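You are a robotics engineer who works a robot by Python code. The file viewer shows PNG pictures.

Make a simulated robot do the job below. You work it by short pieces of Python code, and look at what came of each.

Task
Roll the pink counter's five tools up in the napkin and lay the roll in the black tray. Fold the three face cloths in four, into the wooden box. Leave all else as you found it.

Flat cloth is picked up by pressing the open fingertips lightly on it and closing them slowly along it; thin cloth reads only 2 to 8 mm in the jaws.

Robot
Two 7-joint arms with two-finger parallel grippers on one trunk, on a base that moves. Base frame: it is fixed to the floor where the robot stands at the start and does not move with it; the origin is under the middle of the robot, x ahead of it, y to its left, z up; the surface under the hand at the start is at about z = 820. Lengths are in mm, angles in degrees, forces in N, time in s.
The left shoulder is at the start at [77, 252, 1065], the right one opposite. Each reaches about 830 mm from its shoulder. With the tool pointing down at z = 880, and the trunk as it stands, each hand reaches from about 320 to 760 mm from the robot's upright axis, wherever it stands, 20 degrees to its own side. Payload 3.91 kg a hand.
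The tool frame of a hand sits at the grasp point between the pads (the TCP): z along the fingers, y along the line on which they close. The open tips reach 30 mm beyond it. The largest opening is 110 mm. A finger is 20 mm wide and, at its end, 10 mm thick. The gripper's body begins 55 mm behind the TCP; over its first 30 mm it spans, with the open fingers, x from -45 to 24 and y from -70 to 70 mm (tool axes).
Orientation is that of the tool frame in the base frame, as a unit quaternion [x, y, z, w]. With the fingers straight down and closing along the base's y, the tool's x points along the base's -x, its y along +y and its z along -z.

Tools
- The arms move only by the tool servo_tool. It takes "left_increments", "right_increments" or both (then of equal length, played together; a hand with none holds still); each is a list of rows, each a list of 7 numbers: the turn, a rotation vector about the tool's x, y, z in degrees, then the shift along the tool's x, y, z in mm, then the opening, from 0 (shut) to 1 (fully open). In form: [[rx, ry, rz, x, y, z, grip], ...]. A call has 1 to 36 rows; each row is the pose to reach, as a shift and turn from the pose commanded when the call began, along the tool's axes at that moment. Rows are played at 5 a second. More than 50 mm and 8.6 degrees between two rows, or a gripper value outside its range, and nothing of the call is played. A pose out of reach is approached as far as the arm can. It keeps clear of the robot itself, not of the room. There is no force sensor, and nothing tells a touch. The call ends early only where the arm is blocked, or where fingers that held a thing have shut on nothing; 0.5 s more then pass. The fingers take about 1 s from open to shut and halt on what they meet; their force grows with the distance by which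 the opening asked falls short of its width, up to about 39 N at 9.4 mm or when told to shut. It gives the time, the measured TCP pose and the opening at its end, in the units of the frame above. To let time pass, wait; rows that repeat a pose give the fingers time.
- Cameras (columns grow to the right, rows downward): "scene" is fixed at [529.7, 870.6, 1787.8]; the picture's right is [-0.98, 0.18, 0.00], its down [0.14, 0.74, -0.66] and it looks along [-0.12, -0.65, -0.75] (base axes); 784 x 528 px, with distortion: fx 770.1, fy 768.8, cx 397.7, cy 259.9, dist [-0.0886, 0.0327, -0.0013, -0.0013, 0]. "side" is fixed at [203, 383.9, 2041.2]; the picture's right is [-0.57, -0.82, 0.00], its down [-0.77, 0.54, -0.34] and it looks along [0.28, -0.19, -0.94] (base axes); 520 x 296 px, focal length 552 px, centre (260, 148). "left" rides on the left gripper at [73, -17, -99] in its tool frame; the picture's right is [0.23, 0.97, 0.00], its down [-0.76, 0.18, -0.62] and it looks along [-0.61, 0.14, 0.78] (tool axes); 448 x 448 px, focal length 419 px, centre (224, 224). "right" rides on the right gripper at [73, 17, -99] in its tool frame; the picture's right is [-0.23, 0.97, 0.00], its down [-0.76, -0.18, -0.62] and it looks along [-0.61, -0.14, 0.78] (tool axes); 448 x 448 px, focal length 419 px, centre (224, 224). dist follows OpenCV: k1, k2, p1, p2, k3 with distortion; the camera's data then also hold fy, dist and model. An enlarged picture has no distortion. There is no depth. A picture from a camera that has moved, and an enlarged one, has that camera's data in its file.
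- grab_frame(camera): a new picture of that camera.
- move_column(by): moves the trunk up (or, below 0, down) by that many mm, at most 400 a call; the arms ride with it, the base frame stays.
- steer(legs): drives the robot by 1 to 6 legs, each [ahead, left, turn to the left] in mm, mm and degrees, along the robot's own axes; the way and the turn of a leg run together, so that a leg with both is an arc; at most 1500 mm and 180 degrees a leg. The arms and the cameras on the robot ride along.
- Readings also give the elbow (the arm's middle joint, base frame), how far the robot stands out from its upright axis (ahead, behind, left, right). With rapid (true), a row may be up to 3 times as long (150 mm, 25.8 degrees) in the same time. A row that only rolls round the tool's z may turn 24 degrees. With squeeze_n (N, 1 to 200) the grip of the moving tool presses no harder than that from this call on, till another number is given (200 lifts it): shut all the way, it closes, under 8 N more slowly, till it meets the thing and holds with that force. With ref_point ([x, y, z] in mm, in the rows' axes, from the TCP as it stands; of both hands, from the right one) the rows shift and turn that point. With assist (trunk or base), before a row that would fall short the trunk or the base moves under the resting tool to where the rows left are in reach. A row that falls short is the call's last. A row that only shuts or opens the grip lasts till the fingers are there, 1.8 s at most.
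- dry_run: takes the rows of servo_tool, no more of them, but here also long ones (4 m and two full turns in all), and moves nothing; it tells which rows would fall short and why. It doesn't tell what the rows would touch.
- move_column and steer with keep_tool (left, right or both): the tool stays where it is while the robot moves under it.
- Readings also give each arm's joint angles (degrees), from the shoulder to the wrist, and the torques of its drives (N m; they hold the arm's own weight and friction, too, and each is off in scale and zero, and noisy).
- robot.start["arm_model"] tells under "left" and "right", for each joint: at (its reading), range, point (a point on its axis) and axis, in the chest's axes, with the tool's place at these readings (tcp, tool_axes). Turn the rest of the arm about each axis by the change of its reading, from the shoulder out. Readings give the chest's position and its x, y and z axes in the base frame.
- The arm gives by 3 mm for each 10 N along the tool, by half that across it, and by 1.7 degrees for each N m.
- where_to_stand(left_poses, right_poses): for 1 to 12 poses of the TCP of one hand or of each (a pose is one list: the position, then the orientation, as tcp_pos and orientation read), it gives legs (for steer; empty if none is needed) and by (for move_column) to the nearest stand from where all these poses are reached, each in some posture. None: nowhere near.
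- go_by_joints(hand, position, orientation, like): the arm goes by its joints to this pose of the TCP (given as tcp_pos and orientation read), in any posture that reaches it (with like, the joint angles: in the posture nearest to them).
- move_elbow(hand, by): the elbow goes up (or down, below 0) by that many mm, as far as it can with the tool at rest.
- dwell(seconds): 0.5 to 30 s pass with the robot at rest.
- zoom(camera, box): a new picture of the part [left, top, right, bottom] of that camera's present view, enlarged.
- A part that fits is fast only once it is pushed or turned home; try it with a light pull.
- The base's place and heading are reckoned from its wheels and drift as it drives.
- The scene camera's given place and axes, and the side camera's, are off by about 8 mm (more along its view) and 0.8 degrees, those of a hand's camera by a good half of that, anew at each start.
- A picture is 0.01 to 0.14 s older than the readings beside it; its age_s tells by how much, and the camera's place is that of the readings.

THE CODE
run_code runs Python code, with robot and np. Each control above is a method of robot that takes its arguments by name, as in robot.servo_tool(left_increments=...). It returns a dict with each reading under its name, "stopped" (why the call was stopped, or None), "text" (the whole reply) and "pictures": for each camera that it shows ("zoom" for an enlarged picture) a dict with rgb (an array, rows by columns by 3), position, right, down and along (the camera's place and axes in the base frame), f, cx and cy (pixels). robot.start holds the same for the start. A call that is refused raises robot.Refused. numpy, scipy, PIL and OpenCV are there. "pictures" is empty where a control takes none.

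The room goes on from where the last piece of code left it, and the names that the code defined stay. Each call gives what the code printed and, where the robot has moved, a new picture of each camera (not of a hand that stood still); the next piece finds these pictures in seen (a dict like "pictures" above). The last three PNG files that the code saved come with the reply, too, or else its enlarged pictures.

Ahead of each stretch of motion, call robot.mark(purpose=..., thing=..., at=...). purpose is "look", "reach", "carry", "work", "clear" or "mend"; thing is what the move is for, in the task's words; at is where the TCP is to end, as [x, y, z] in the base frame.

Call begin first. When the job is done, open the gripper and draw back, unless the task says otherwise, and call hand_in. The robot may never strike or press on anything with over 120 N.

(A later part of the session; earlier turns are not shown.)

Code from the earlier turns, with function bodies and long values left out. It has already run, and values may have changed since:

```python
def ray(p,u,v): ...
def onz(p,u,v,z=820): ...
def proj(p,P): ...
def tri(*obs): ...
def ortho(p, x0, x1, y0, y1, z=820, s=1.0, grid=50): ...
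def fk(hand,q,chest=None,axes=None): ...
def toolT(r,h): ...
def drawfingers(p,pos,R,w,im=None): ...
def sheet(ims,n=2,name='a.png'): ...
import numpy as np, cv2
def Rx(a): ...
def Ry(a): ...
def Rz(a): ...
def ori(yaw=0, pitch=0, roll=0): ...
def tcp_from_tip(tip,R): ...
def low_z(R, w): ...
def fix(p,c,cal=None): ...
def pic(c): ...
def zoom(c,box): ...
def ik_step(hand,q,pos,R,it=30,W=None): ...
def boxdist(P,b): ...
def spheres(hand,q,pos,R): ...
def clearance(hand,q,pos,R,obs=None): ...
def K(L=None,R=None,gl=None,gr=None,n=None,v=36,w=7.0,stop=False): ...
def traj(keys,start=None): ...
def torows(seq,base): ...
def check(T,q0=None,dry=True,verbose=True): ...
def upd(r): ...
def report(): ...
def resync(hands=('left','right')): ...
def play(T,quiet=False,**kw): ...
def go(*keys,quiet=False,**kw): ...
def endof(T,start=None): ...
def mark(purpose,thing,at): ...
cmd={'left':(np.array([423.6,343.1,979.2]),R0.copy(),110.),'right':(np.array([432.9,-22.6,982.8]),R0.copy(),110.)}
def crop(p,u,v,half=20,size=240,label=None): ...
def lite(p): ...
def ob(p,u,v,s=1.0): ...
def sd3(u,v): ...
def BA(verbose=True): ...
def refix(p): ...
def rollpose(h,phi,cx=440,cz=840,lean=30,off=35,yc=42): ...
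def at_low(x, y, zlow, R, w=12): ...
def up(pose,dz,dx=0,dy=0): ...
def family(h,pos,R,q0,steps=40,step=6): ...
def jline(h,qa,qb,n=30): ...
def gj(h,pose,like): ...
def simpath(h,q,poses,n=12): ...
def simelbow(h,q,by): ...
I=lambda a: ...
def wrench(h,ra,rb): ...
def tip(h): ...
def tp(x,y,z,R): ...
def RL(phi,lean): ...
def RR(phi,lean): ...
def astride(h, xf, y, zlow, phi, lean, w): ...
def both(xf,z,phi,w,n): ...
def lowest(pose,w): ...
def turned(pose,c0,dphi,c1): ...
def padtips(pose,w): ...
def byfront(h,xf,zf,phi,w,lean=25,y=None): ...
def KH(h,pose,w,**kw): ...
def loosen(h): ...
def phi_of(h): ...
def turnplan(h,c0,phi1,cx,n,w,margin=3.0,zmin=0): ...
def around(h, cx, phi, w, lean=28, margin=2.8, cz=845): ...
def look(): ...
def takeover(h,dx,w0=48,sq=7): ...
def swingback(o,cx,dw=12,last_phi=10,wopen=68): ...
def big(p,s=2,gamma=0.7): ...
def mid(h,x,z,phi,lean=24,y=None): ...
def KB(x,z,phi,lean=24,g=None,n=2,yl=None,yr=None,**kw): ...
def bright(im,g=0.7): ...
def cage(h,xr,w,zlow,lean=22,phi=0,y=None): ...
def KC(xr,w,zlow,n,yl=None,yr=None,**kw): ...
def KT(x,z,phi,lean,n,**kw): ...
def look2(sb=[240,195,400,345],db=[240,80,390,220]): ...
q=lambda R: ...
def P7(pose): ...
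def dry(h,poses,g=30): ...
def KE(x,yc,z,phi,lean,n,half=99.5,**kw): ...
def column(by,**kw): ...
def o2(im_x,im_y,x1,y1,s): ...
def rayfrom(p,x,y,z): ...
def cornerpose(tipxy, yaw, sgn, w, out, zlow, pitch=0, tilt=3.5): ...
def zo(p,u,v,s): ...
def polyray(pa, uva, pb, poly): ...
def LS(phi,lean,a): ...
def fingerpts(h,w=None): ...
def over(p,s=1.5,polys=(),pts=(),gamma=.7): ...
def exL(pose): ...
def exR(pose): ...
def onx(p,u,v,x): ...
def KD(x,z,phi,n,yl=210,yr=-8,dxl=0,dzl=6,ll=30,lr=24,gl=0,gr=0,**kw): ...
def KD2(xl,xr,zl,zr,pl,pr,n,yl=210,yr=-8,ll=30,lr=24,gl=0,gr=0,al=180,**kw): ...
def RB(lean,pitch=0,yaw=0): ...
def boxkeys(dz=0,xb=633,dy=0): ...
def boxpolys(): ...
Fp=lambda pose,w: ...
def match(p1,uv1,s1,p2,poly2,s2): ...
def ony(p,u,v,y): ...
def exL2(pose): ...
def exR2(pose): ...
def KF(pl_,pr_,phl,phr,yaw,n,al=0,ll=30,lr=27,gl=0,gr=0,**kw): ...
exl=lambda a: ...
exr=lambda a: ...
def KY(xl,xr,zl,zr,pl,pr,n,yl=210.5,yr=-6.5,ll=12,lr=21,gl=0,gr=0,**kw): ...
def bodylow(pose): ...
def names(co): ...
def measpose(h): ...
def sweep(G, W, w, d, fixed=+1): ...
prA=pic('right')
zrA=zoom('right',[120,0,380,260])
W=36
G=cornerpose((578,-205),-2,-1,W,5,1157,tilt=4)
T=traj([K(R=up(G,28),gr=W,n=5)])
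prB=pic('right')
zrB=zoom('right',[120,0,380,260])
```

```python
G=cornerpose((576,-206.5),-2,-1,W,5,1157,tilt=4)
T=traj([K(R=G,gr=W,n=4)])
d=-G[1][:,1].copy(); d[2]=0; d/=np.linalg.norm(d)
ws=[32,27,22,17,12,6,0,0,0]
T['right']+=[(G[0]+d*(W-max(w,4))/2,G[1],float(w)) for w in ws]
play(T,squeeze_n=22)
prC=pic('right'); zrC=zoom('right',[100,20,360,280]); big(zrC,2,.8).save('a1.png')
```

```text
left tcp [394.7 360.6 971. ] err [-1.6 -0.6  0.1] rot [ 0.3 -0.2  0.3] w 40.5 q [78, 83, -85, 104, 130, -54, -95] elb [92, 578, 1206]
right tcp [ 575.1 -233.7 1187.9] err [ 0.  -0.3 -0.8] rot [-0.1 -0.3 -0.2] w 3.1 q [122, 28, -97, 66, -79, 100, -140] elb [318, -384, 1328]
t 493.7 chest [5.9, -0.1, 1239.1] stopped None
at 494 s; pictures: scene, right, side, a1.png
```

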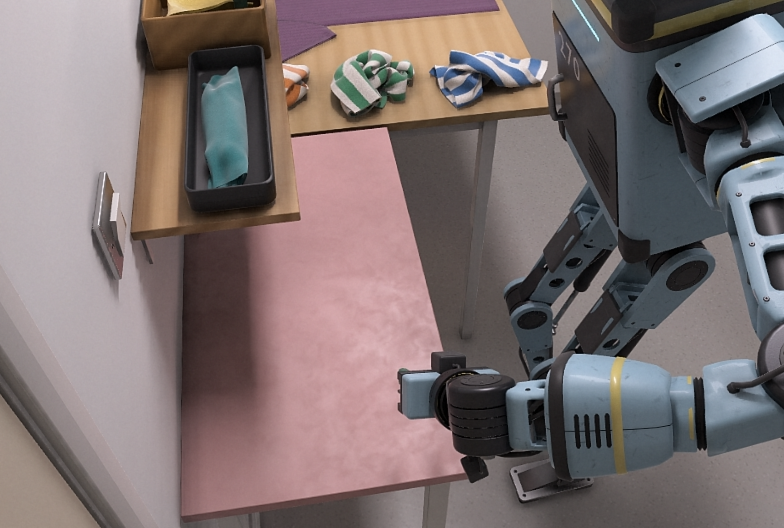

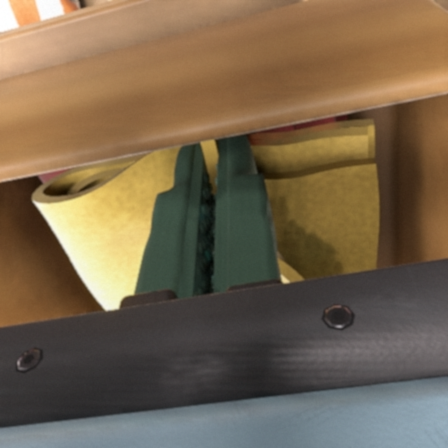

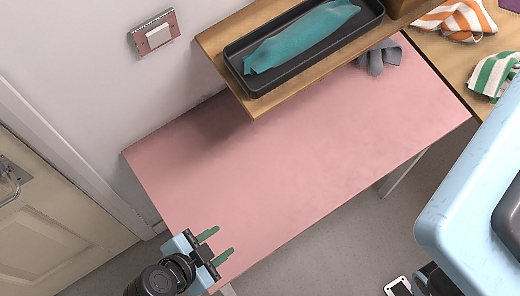

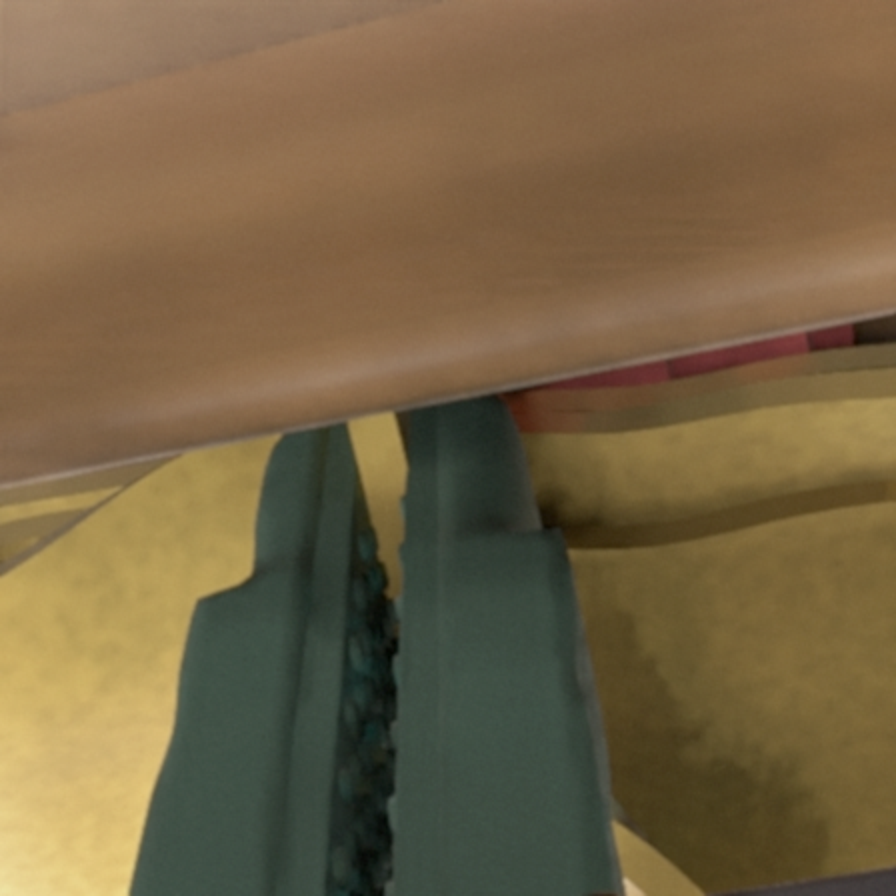

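```python
t0=tip('right'); Rg=cmd['right'][1].copy(); Rn=Rz(-9)@Rg
T=traj([K(R=tp(*(t0+[3,2,20]),Rz(-2)@Rg),gr=0,n=3),K(R=tp(*(t0+[17,14,20]),Rn),gr=0,n=4),K(R=tp(*(t0+[17,19,6]),Rn),gr=0,n=4)])
check(T,dry=False)
play(T)
prC=pic('right'); big(prC,2,.8).save('a1.png')
ortho(prC,530,740,-350,-150,1158,4,grid=25).save('a3.png')
```

```text
right 11 rows; ikerr 0.1 q [122, 22, -98, 57, -78, 101, -135] elbow [330, -350, 1332] {'box': (50, 'body', 0)}
left tcp [394.8 360.6 971. ] err [-1.5 -0.6  0.1] rot [ 0.3 -0.2  0.3] w 40.5 q [78, 83, -85, 104, 130, -54, -95] elb [92, 578, 1206]
right tcp [ 592.9 -215.  1193.6] err [ 0.5 -0.6 -1.1] rot [-0.1 -0.  -0. ] w 3.1 q [122, 22, -97, 57, -79, 102, -135] elb [330, -350, 1329]
t 496.3 chest [5.9, -0.1, 1239.1] stopped None
at 496 s; pictures: scene, right, side, a1.png, a3.png
```

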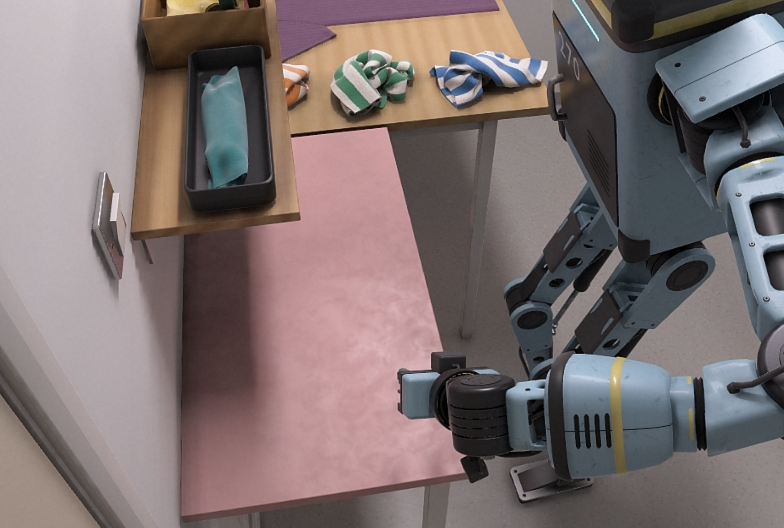

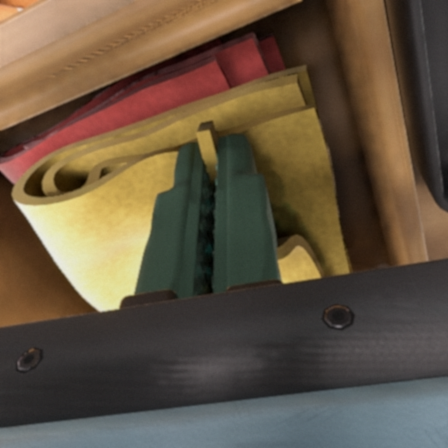

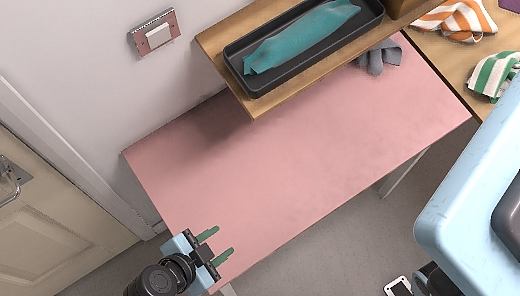

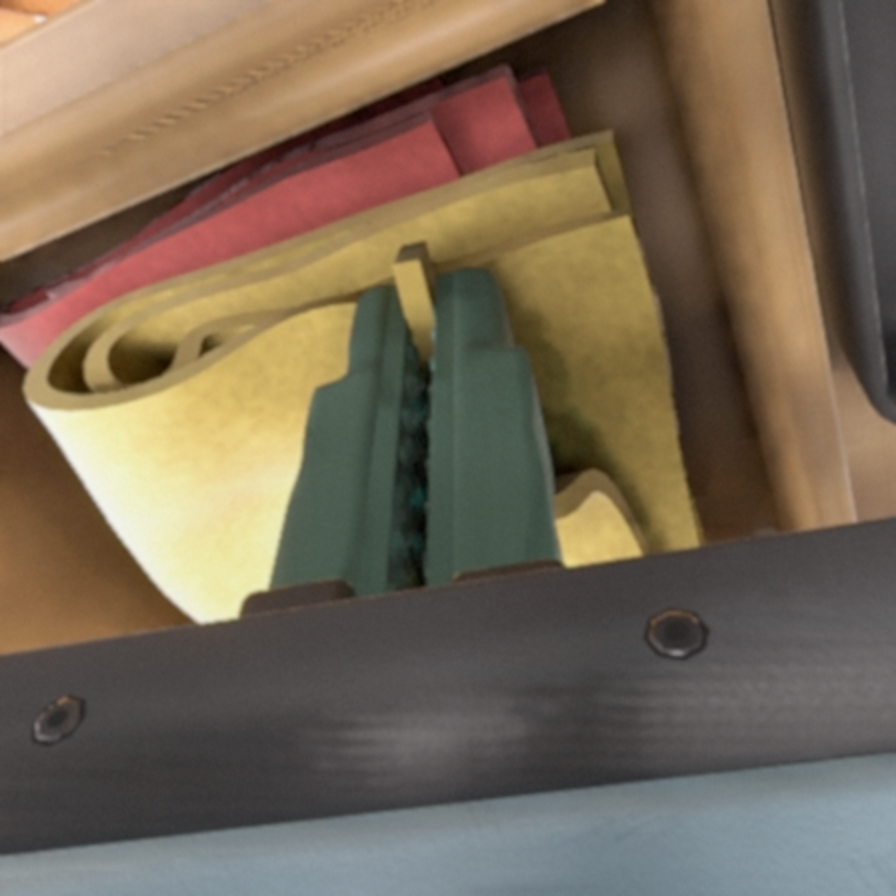

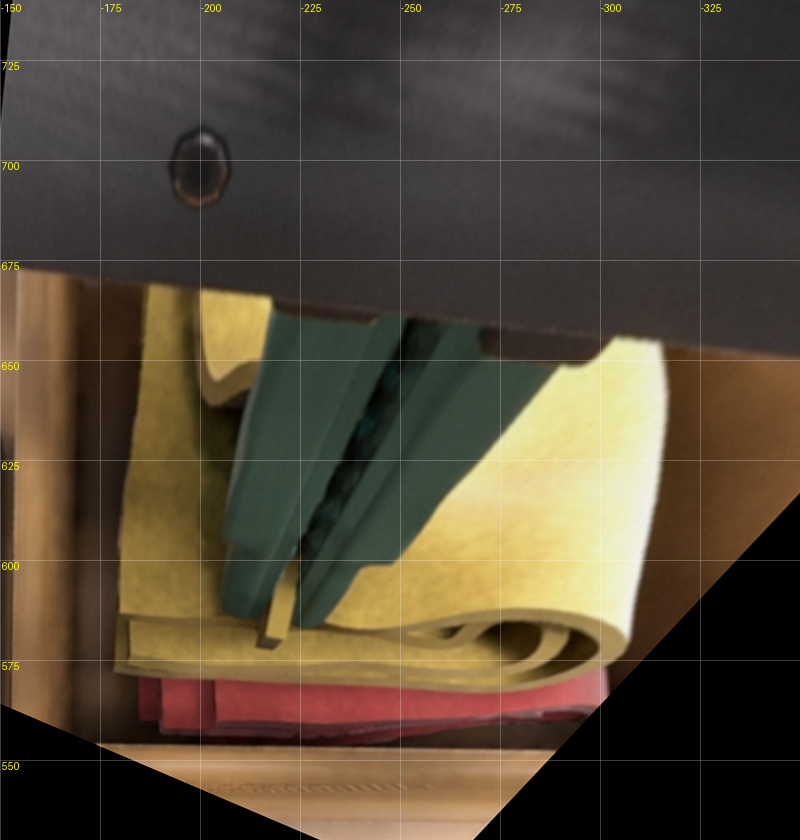

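```python
loosen('right')
p1,R1=cmd['right'][0].copy(),cmd['right'][1].copy()
d1=R1[:,1].copy(); d1[2]=0; d1/=np.linalg.norm(d1)
T=traj([K(R=(p1+d1*10+[0,0,2],R1),gr=24,n=5),K(R=(p1+d1*10+[0,0,28],R1),gr=28,n=3),K(R=tp(578,-232,1240,RB(0,-4,-12)),gr=33,n=4)])
check(T,dry=False)
mark('clear','yellow face cloth',(580,-232,1270))
play(T)
prA=pic('right'); big(prA,2,.8).save('a2.png')
ortho(prA,530,740,-350,-150,1160,4,grid=25).save('a3.png')
```

```text
right 12 rows; ikerr 0.2 q [129, 21, -99, 47, -70, 109, -140] elbow [319, -342, 1367] {'box': (52, 'body', 0)}
left tcp [394.7 360.5 971. ] err [-1.6 -0.7  0.1] rot [ 0.3 -0.2  0.3] w 40.5 q [78, 83, -85, 104, 130, -54, -95] elb [92, 578, 1206]
right tcp [ 580.  -232.6 1269.2] err [-0.  -0.2 -0.7] rot [0.1 0.  0.3] w 32.0 q [126, 21, -94, 47, -74, 111, -140] elb [322, -344, 1358]
t 499.1 chest [5.9, -0.3, 1239.1] stopped None
at 499 s; pictures: scene, right, side, a2.png, a3.png
```

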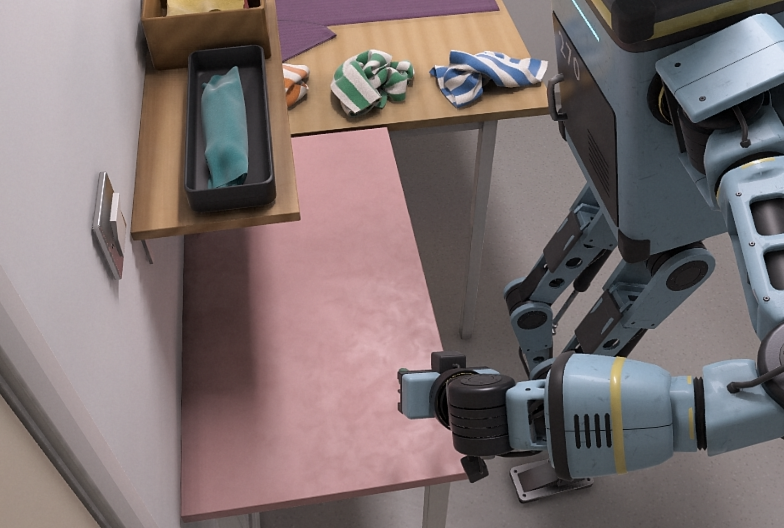

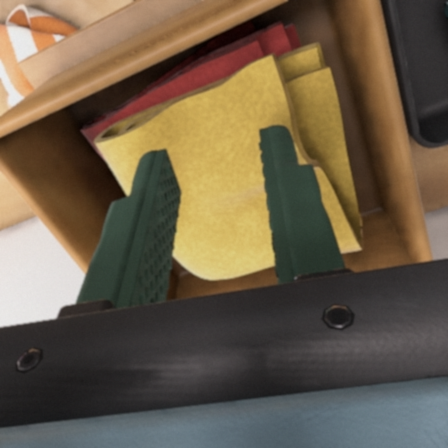

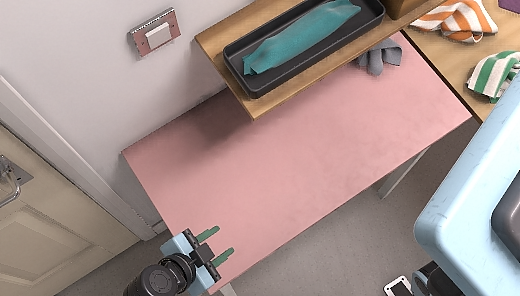

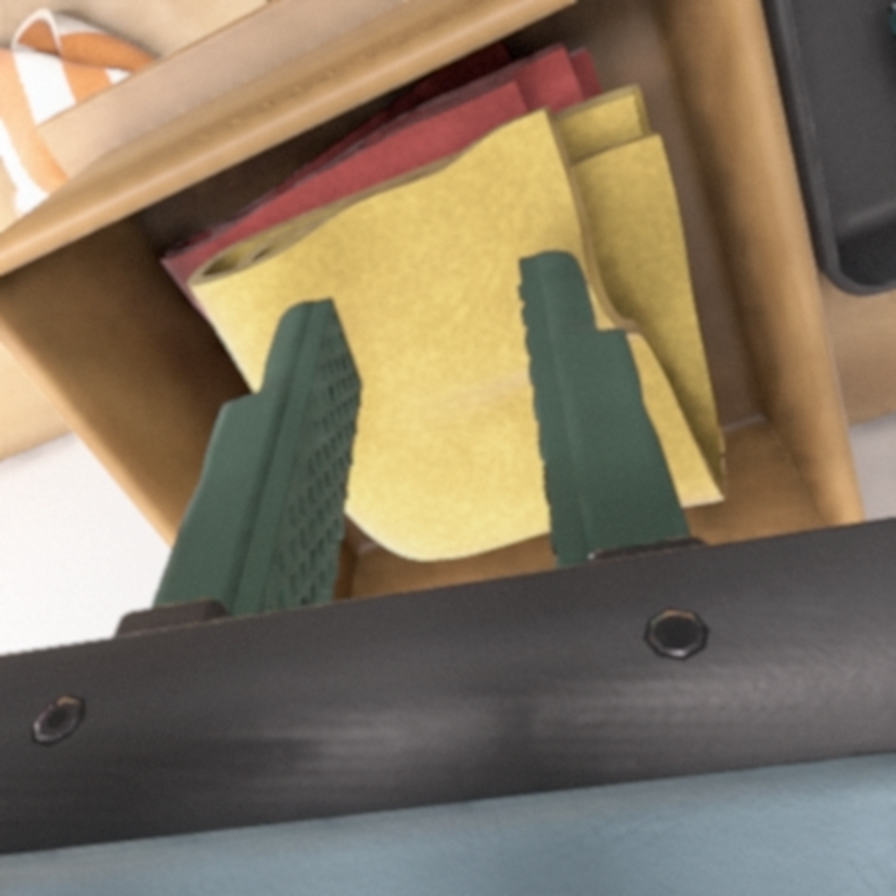

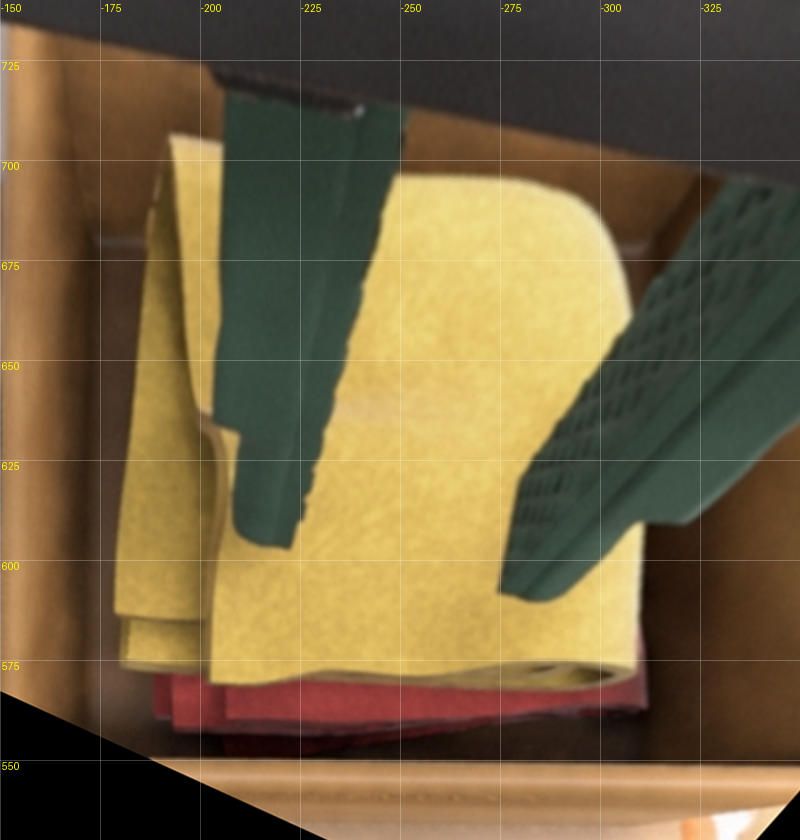

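```python
zd=zoom('side',[345,25,415,85]); big(zd,2.4,.8).save('a1.png')
pl=pic('left'); zl=zoom('left',[225,135,365,215]); big(zl,2,.6).save('a2.png')
ortho(zd,500,640,-300,-120,826,5,grid=20).save('a3.png')
```

```text
at 499 s; pictures: a1.png, a2.png, a3.png
```

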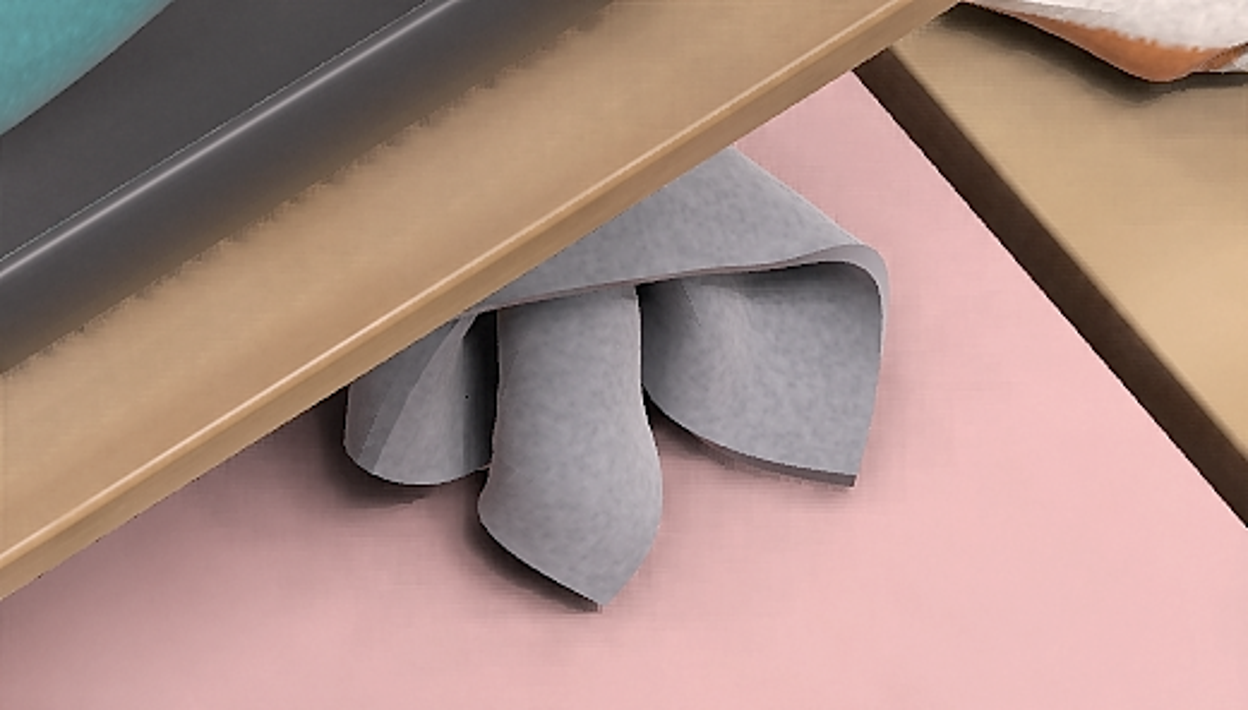

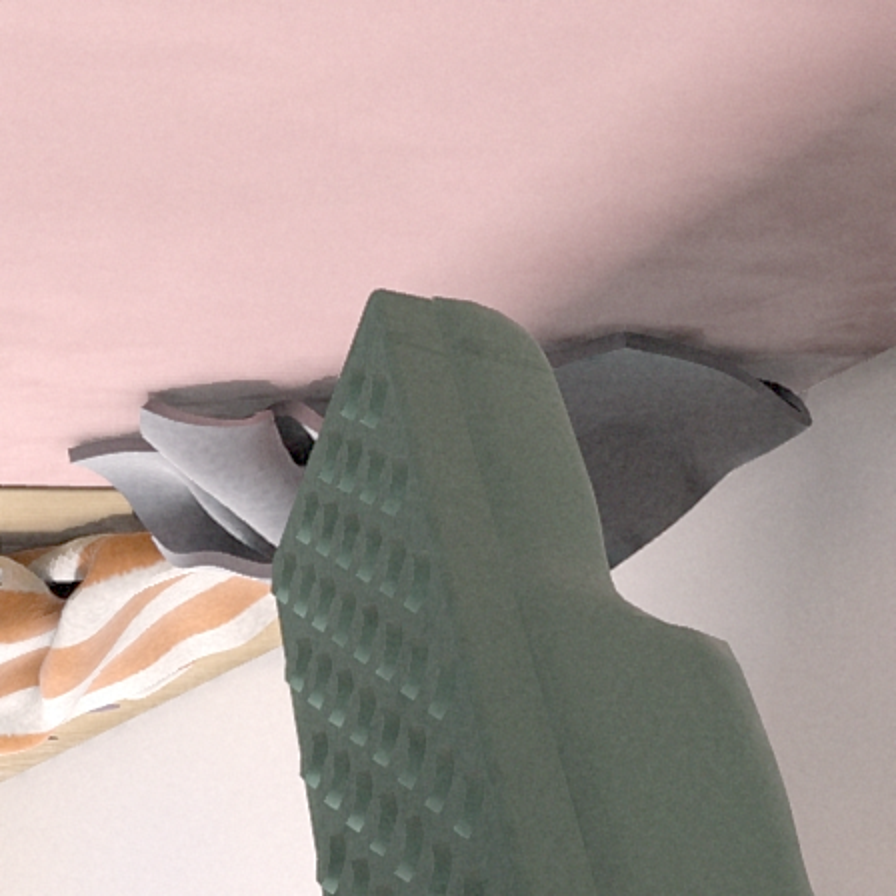

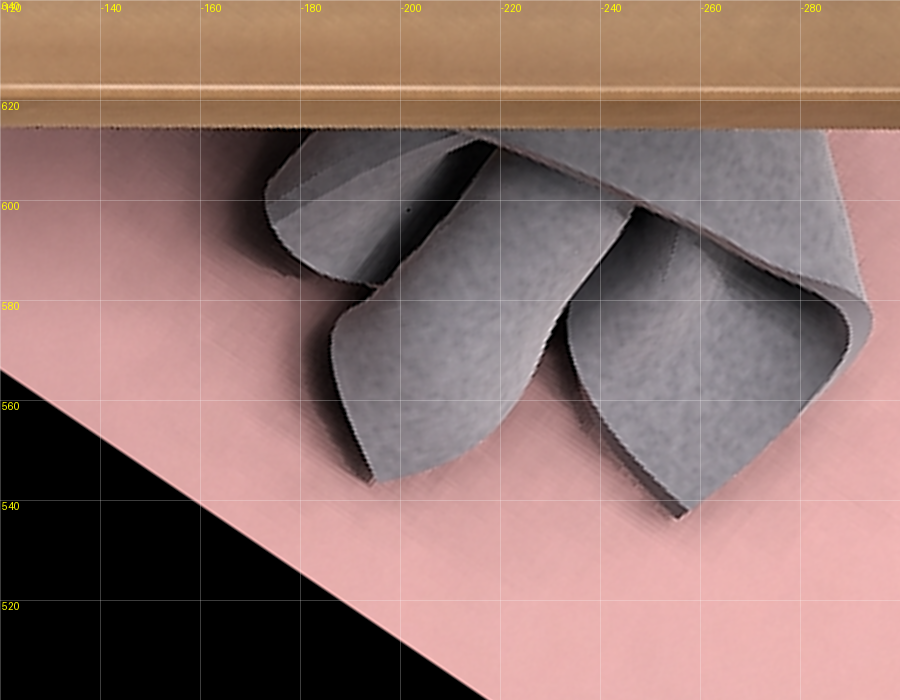

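```python
print('B',tri(zo(zd,856,476,2.4),zo(zl,72,459,2)),'A',tri(zo(zd,601,603,2.4),zo(zl,142,411,2)))
Rd=lambda t,yaw=-90: Ry(-t)@ori(yaw,0)
print(Rd(24)[:,2],Rd(24)[:,1])
for t in (20,24,28):
    P=at_low(570,-258,823.5,Rd(t),0)
    T=traj([K(R=tp(485,-240,1236,Rd(8,-35)),gr=22,n=5),K(R=tp(440,-250,1080,Rd(18,-70)),gr=8,n=6),K(R=tp(490,-257,905,Rd(t+2)),gr=0,n=6),K(R=up(P,22,-12),gr=0,n=3),K(R=P,gr=0,n=3)])
    check(T,dry=False); print(P[0],[np.round(np.mean(f[2:],0),1) for f in Fp(P,0)])
```

```text
B (array([ 531.3, -256.3,  828.9]), [5.6, 5.6]) A (array([ 537.9, -194.5,  829. ]), [5.7, 5.7])
[ 0.4  0.  -0.9] [0.9 0.  0.4]
right 23 rows; ikerr 0.2 q [94, 40, -111, 86, -116, 51, -30] elbow [294, -443, 1177] {'shelf': (2, 'wrist', 19), 'box': (27, 'wrist', 19)}
[ 559.7 -258.   854.4] [array([ 562.5, -258. ,  823.5]), array([ 577.5, -258. ,  829. ])]
right 23 rows; ikerr 0.2 q [94, 41, -112, 89, -123, 49, -24] elbow [289, -449, 1176] {'shelf': (17, 'wrist', 19), 'counter': (56, 'body', 22), 'box': (41, 'wrist', 19)}
[ 557.8 -258.   854.2] [array([ 562.7, -258. ,  823.5]), array([ 577.3, -258. ,  830. ])]
right 23 rows; ikerr 0.2 q [93, 42, -112, 91, -130, 48, -18] elbow [284, -455, 1174] {'shelf': (32, 'wrist', 19), 'counter': (49, 'body', 22), 'box': (56, 'body', 13)}
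[ 555.9 -258.   853.7] [array([ 562.9, -258. ,  823.5]), array([ 577.1, -258. ,  831. ])]
at 499 s; pictures: none, as the robot has not moved
```

```python
t=27
P=at_low(567,-258,823.5,Rd(t),0)
T=traj([K(R=tp(480,-240,1236,Rd(8,-35)),gr=22,n=5),K(R=tp(432,-250,1080,Rd(18,-70)),gr=8,n=6),K(R=tp(480,-257,905,Rd(t+2)),gr=0,n=6),K(R=up(P,26,-16),gr=0,n=4)])
check(T)
mark('reach','grey face cloth',tuple(P[0]))
play(T,squeeze_n=20)
prB=pic('right'); over(prB,2,Fp(P,0),gamma=.7).save('a1.png')
ortho(prB,490,660,-330,-150,826,5,grid=20).save('a3.png')
```

```text
right 21 rows; ikerr 0.1 q [96, 45, -112, 98, -129, 52, -18] elbow [275, -469, 1189] {'shelf': (32, 'wrist', 20), 'box': (56, 'wrist', 20)}
dry: every row is in reach
left tcp [394.8 360.6 971. ] err [-1.5 -0.6  0.1] rot [ 0.3 -0.2  0.3] w 40.5 q [78, 83, -84, 104, 130, -54, -95] elb [91, 578, 1206]
right tcp [ 538.5 -258.9  878.3] err [ 1.1 -0.9 -1.6] rot [ 0.1 -0.1 -0.2] w 0.0 q [96, 45, -112, 98, -129, 51, -18] elb [276, -469, 1189]
t 503.7 chest [6.2, 0.1, 1239.0] stopped None
at 504 s; pictures: scene, right, side, a1.png, a3.png
```

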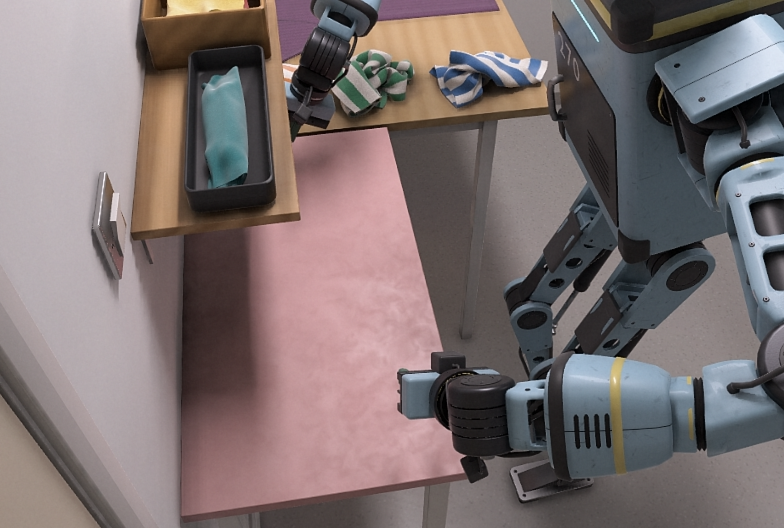

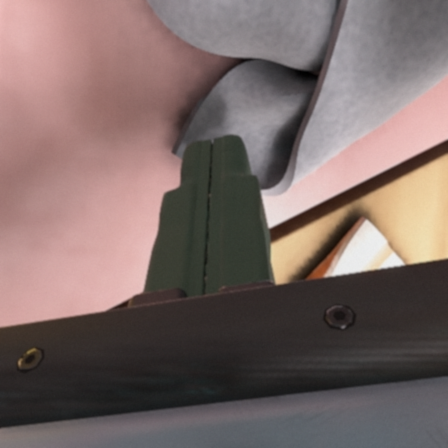

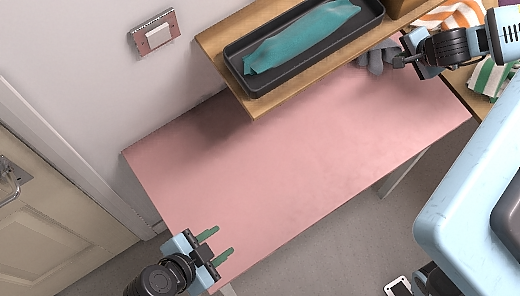

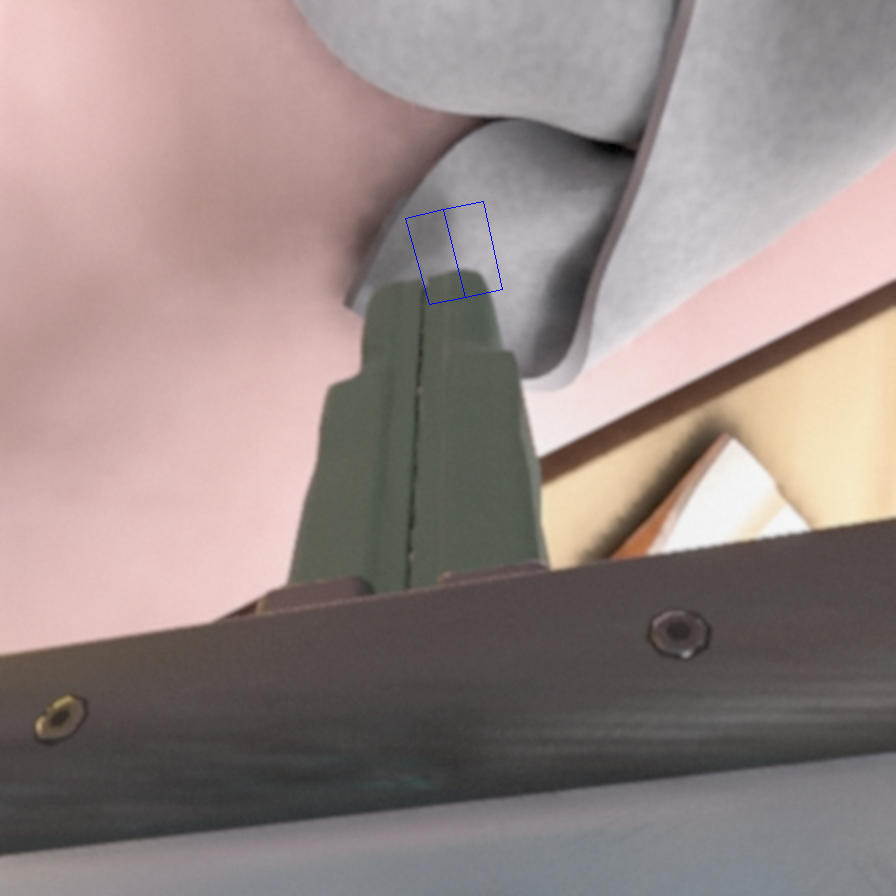

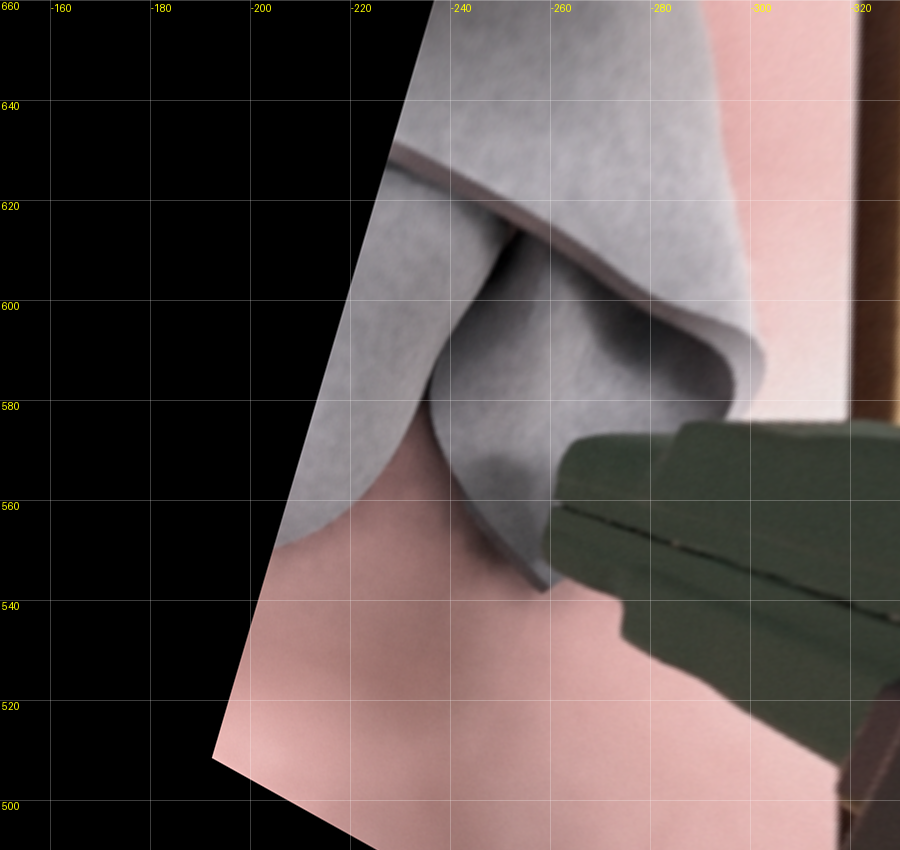

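```python
P=at_low(570,-260,823.3,Rd(27),0)
T=traj([K(R=P,gr=0,n=4)])
play(T,quiet=False)
prC=pic('right'); big(prC,1.6).save('a1.png')
```

```text
left tcp [394.1 360.7 970.7] err [-2.2 -0.5 -0.2] rot [ 0.3 -0.2  0.3] w 40.5 q [78, 83, -85, 104, 130, -54, -95] elb [92, 578, 1206]
right tcp [ 557.5 -259.9  857.1] err [1.1 0.1 3.4] rot [ 0.1 -0.4 -0.2] w 0.0 q [94, 42, -114, 91, -128, 47, -19] elb [286, -453, 1180]
t 505.0 chest [4.6, 0.1, 1239.9] stopped None
at 505 s; pictures: scene, right, side, a1.png
```

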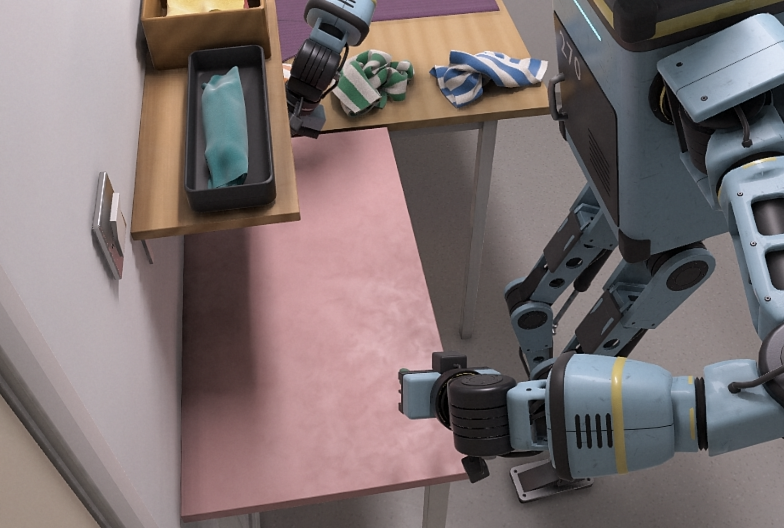

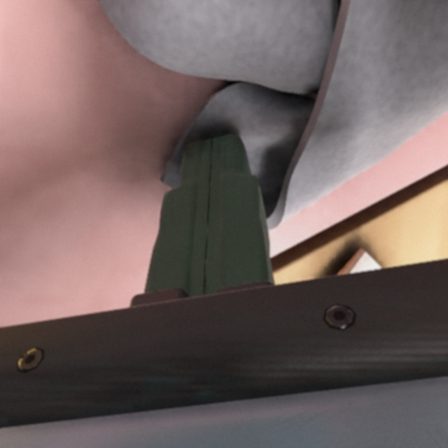

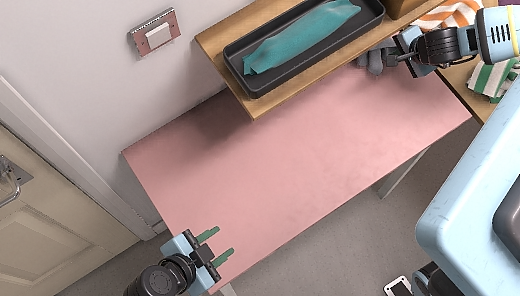

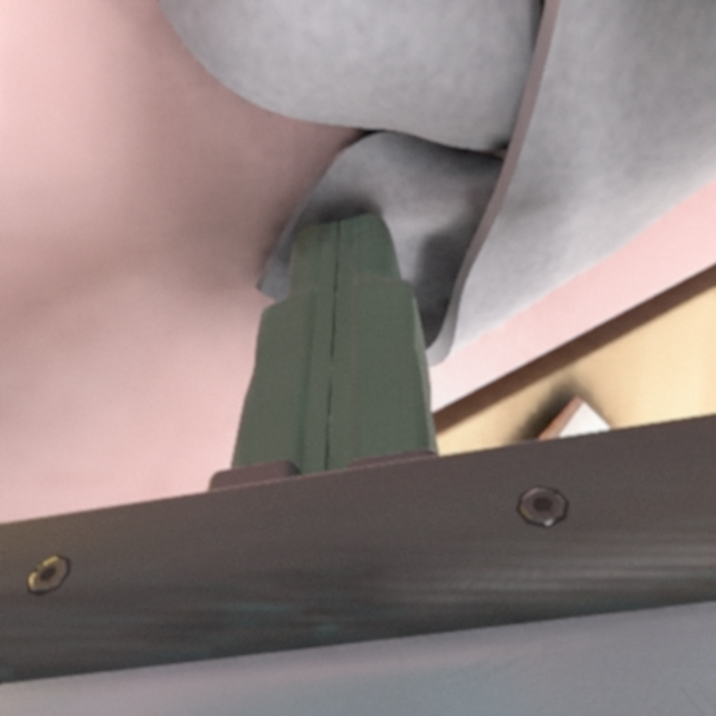

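```python
mark('work','grey face cloth',(432,-232,856))
T=traj([K(R=at_low(560,-258,826.0,Rd(27),0),gr=0,n=2),K(R=at_low(500,-245,826.0,Rd(22),0),gr=0,n=4),K(R=at_low(440,-232,825.8,Rd(16),0),gr=0,n=5)])
check(T,dry=False)
play(T)
prC=pic('right'); big(prC,1.6).save('a1.png')
zd=zoom('side',[345,25,475,145]); big(zd,2.4,.8).save('a2.png')
zs=zoom('scene',[270,110,410,220]); big(zs,1.4,.8).save('a3.png')
```

```text
right 11 rows; ikerr 0.2 q [95, 47, -116, 112, -127, 59, -10] elbow [265, -478, 1186] {'shelf': (34, 'wrist', 0), 'counter': (52, 'body', 0)}
left tcp [394.7 360.6 971.2] err [-1.6 -0.6  0.3] rot [ 0.3 -0.2  0.3] w 40.5 q [78, 82, -85, 104, 130, -54, -95] elb [92, 578, 1207]
right tcp [ 434.1 -232.6  856.9] err [ 2.4 -0.6  0.1] rot [ 0.1 -0.5  0.2] w 0.0 q [94, 48, -115, 112, -128, 59, -11] elb [264, -479, 1184]
t 507.5 chest [4.9, 0.0, 1240.4] stopped None
at 508 s; pictures: scene, right, side, a1.png, a2.png, a3.png
```

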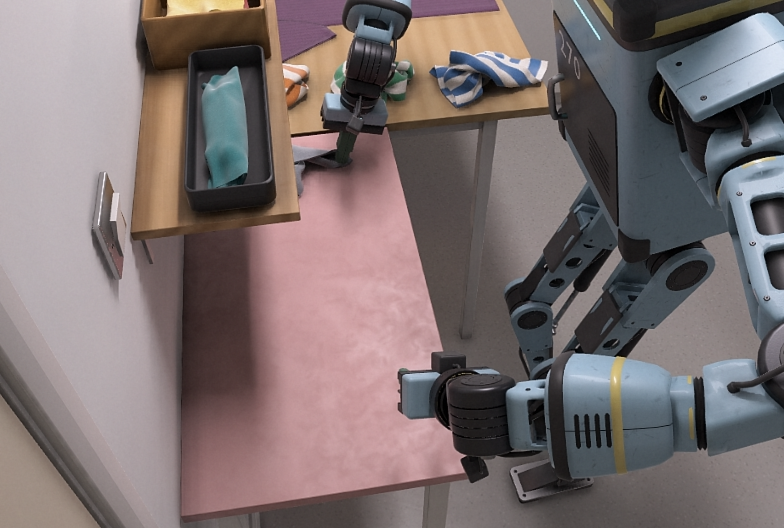

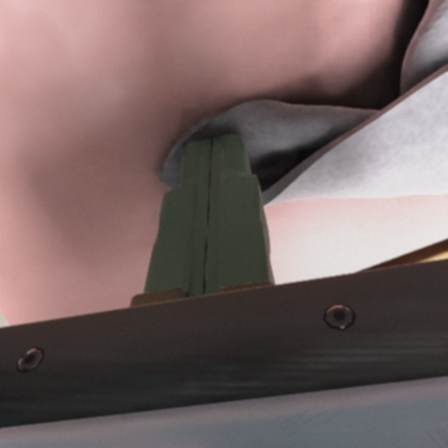

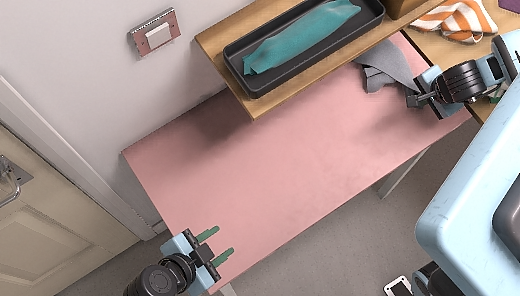

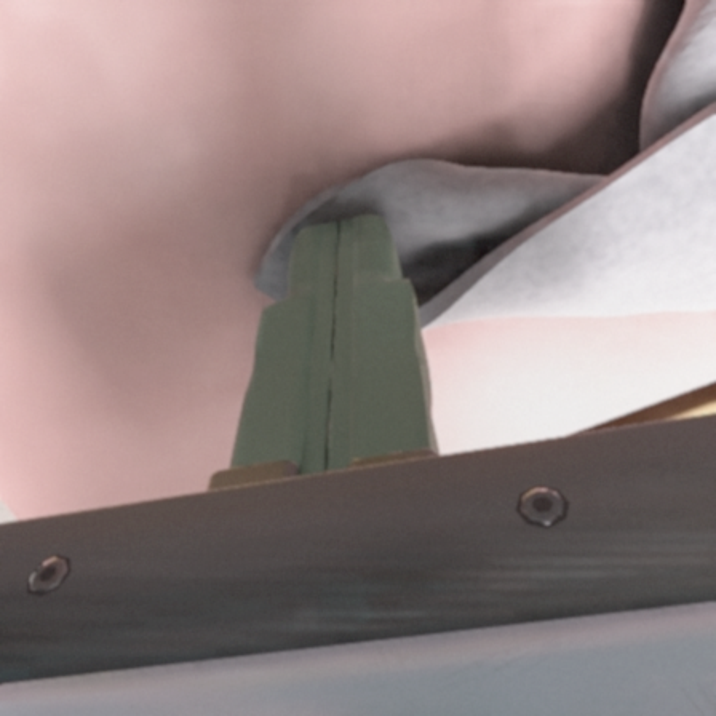

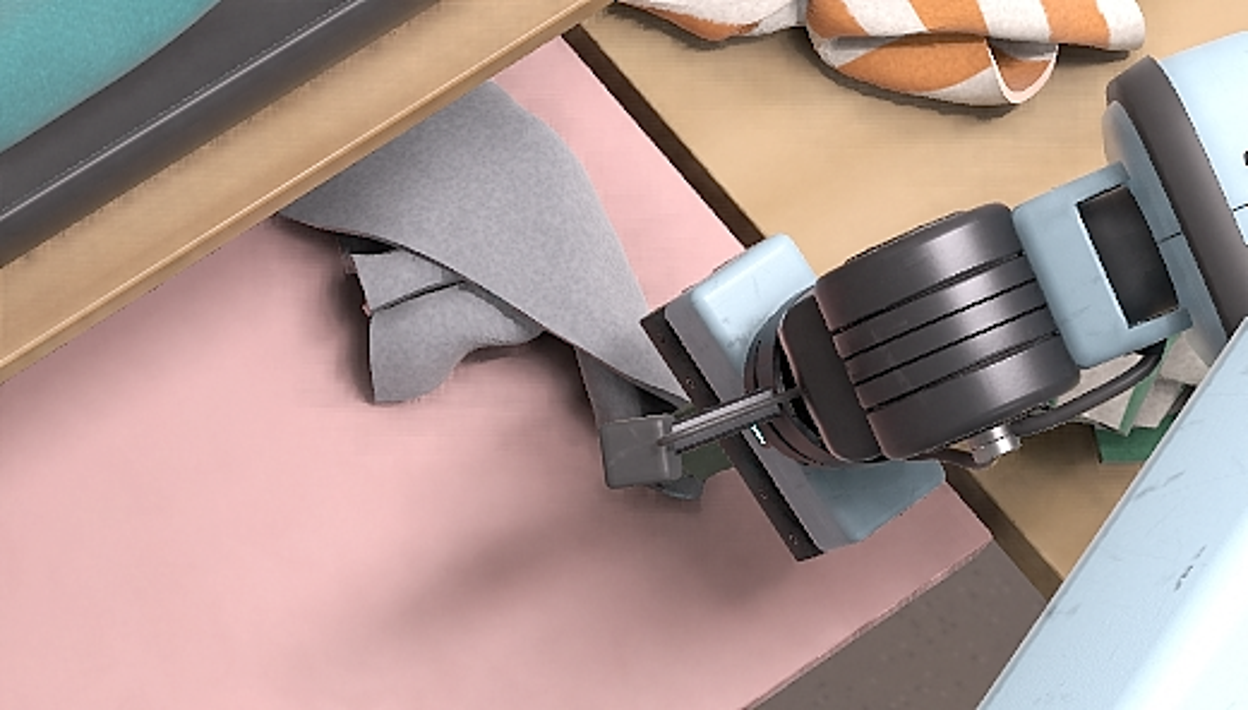

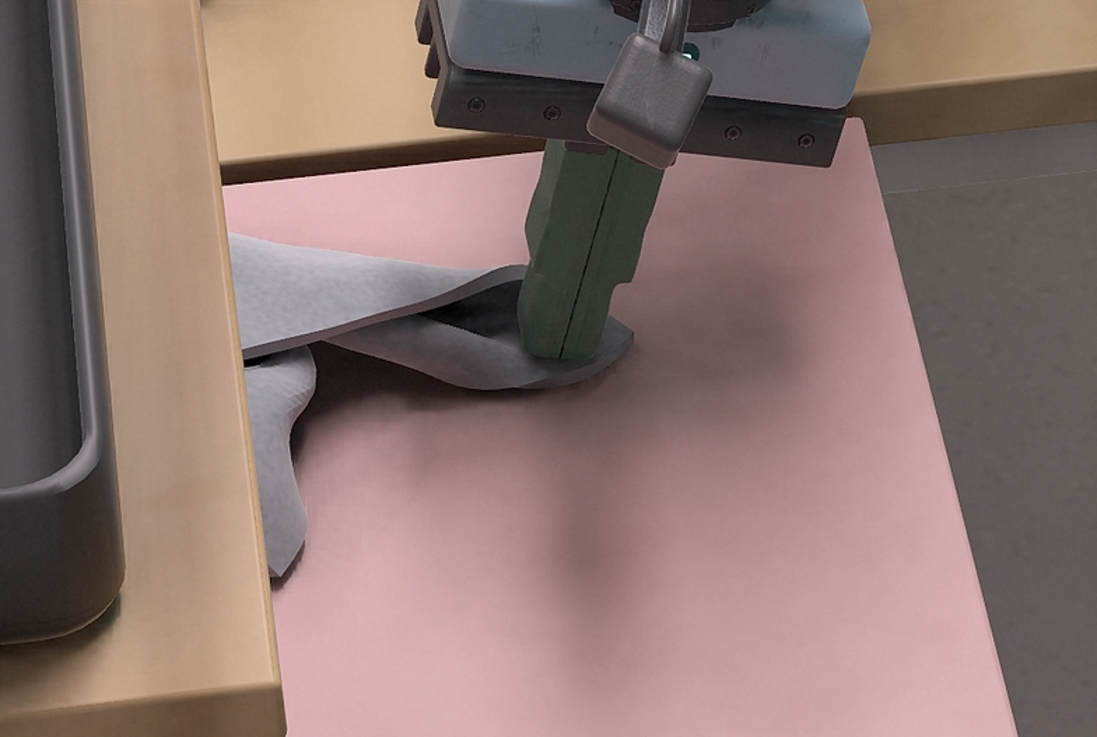

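```python
print(tri(zo(prC,256,285,1.6),zo(zs,634,336,1.4)), onz(*zo(prC,256,285,1.6),828), onz(*zo(zs,634,336,1.4),826), tip('right'))
ortho(prC,390,540,-300,-170,827,6,grid=10).save('a1.png')
ortho(zs,390,540,-300,-170,825,6,grid=10).save('a2.png')
```

```text
(array([ 418.9, -231.5,  822.8]), [0.8, 0.8]) [ 419.8 -228.8  828. ] [ 418.5 -227.6  826. ] [ 440. -232.  828.]
at 508 s; pictures: a1.png, a2.png
```

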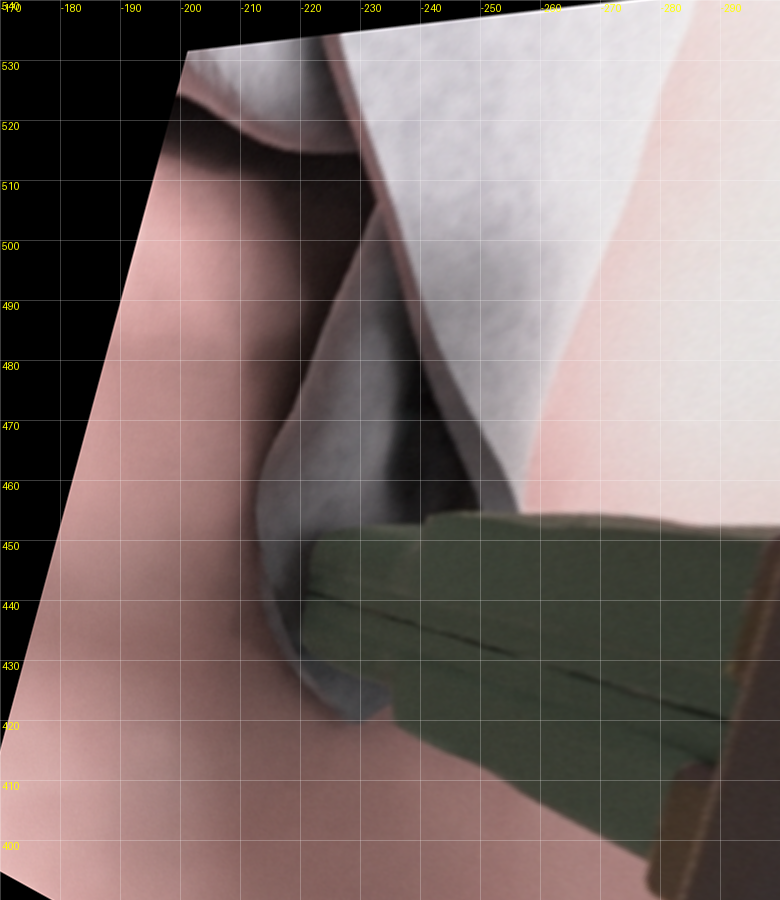

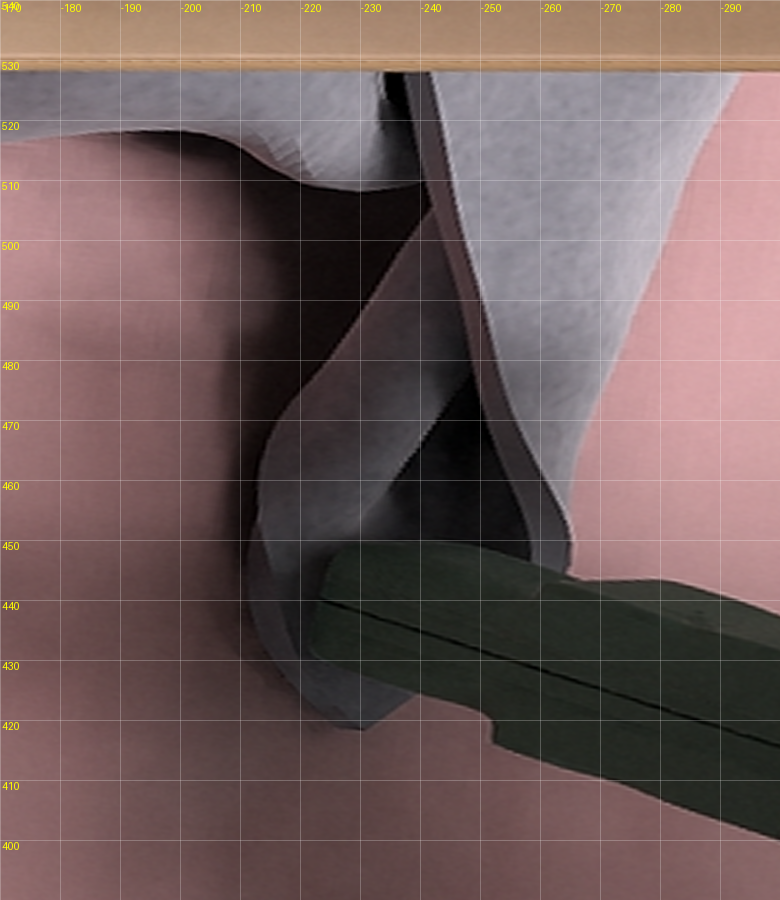

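```python
G=cornerpose((420,-229.5),-92,1,33,5,821.6)
T=traj([K(R=at_low(441,-231,835,Rd(12),0),gr=4,n=2),K(R=up(G,13),gr=33,n=4)])
check(T,dry=False)
mark('reach','grey face cloth',tuple(G[0]))
play(T)
prC=pic('right'); over(prC,2,Fp(G,33)).save('a1.png')
zs=zoom('scene',[300,125,380,190]); big(zs,1.2,.8).save('a3.png')
ortho(prC,390,540,-300,-170,826,6,grid=10).save('a2.png')
```

```text
right 6 rows; ikerr 0.1 q [97, 45, -113, 106, -107, 63, -21] elbow [277, -467, 1194] {}
left tcp [394.9 360.6 971.3] err [-1.4 -0.6  0.4] rot [ 0.3 -0.2  0.3] w 40.5 q [78, 83, -85, 104, 130, -54, -95] elb [92, 578, 1206]
right tcp [ 430.4 -230.3  863.9] err [ 0.7 -0.5 -2.1] rot [-0.   0.  -0.1] w 33.0 q [97, 44, -114, 106, -107, 62, -21] elb [279, -466, 1195]
t 509.3 chest [5.3, 0.2, 1239.9] stopped None
at 509 s; pictures: scene, right, side, a1.png, a3.png, a2.png
```

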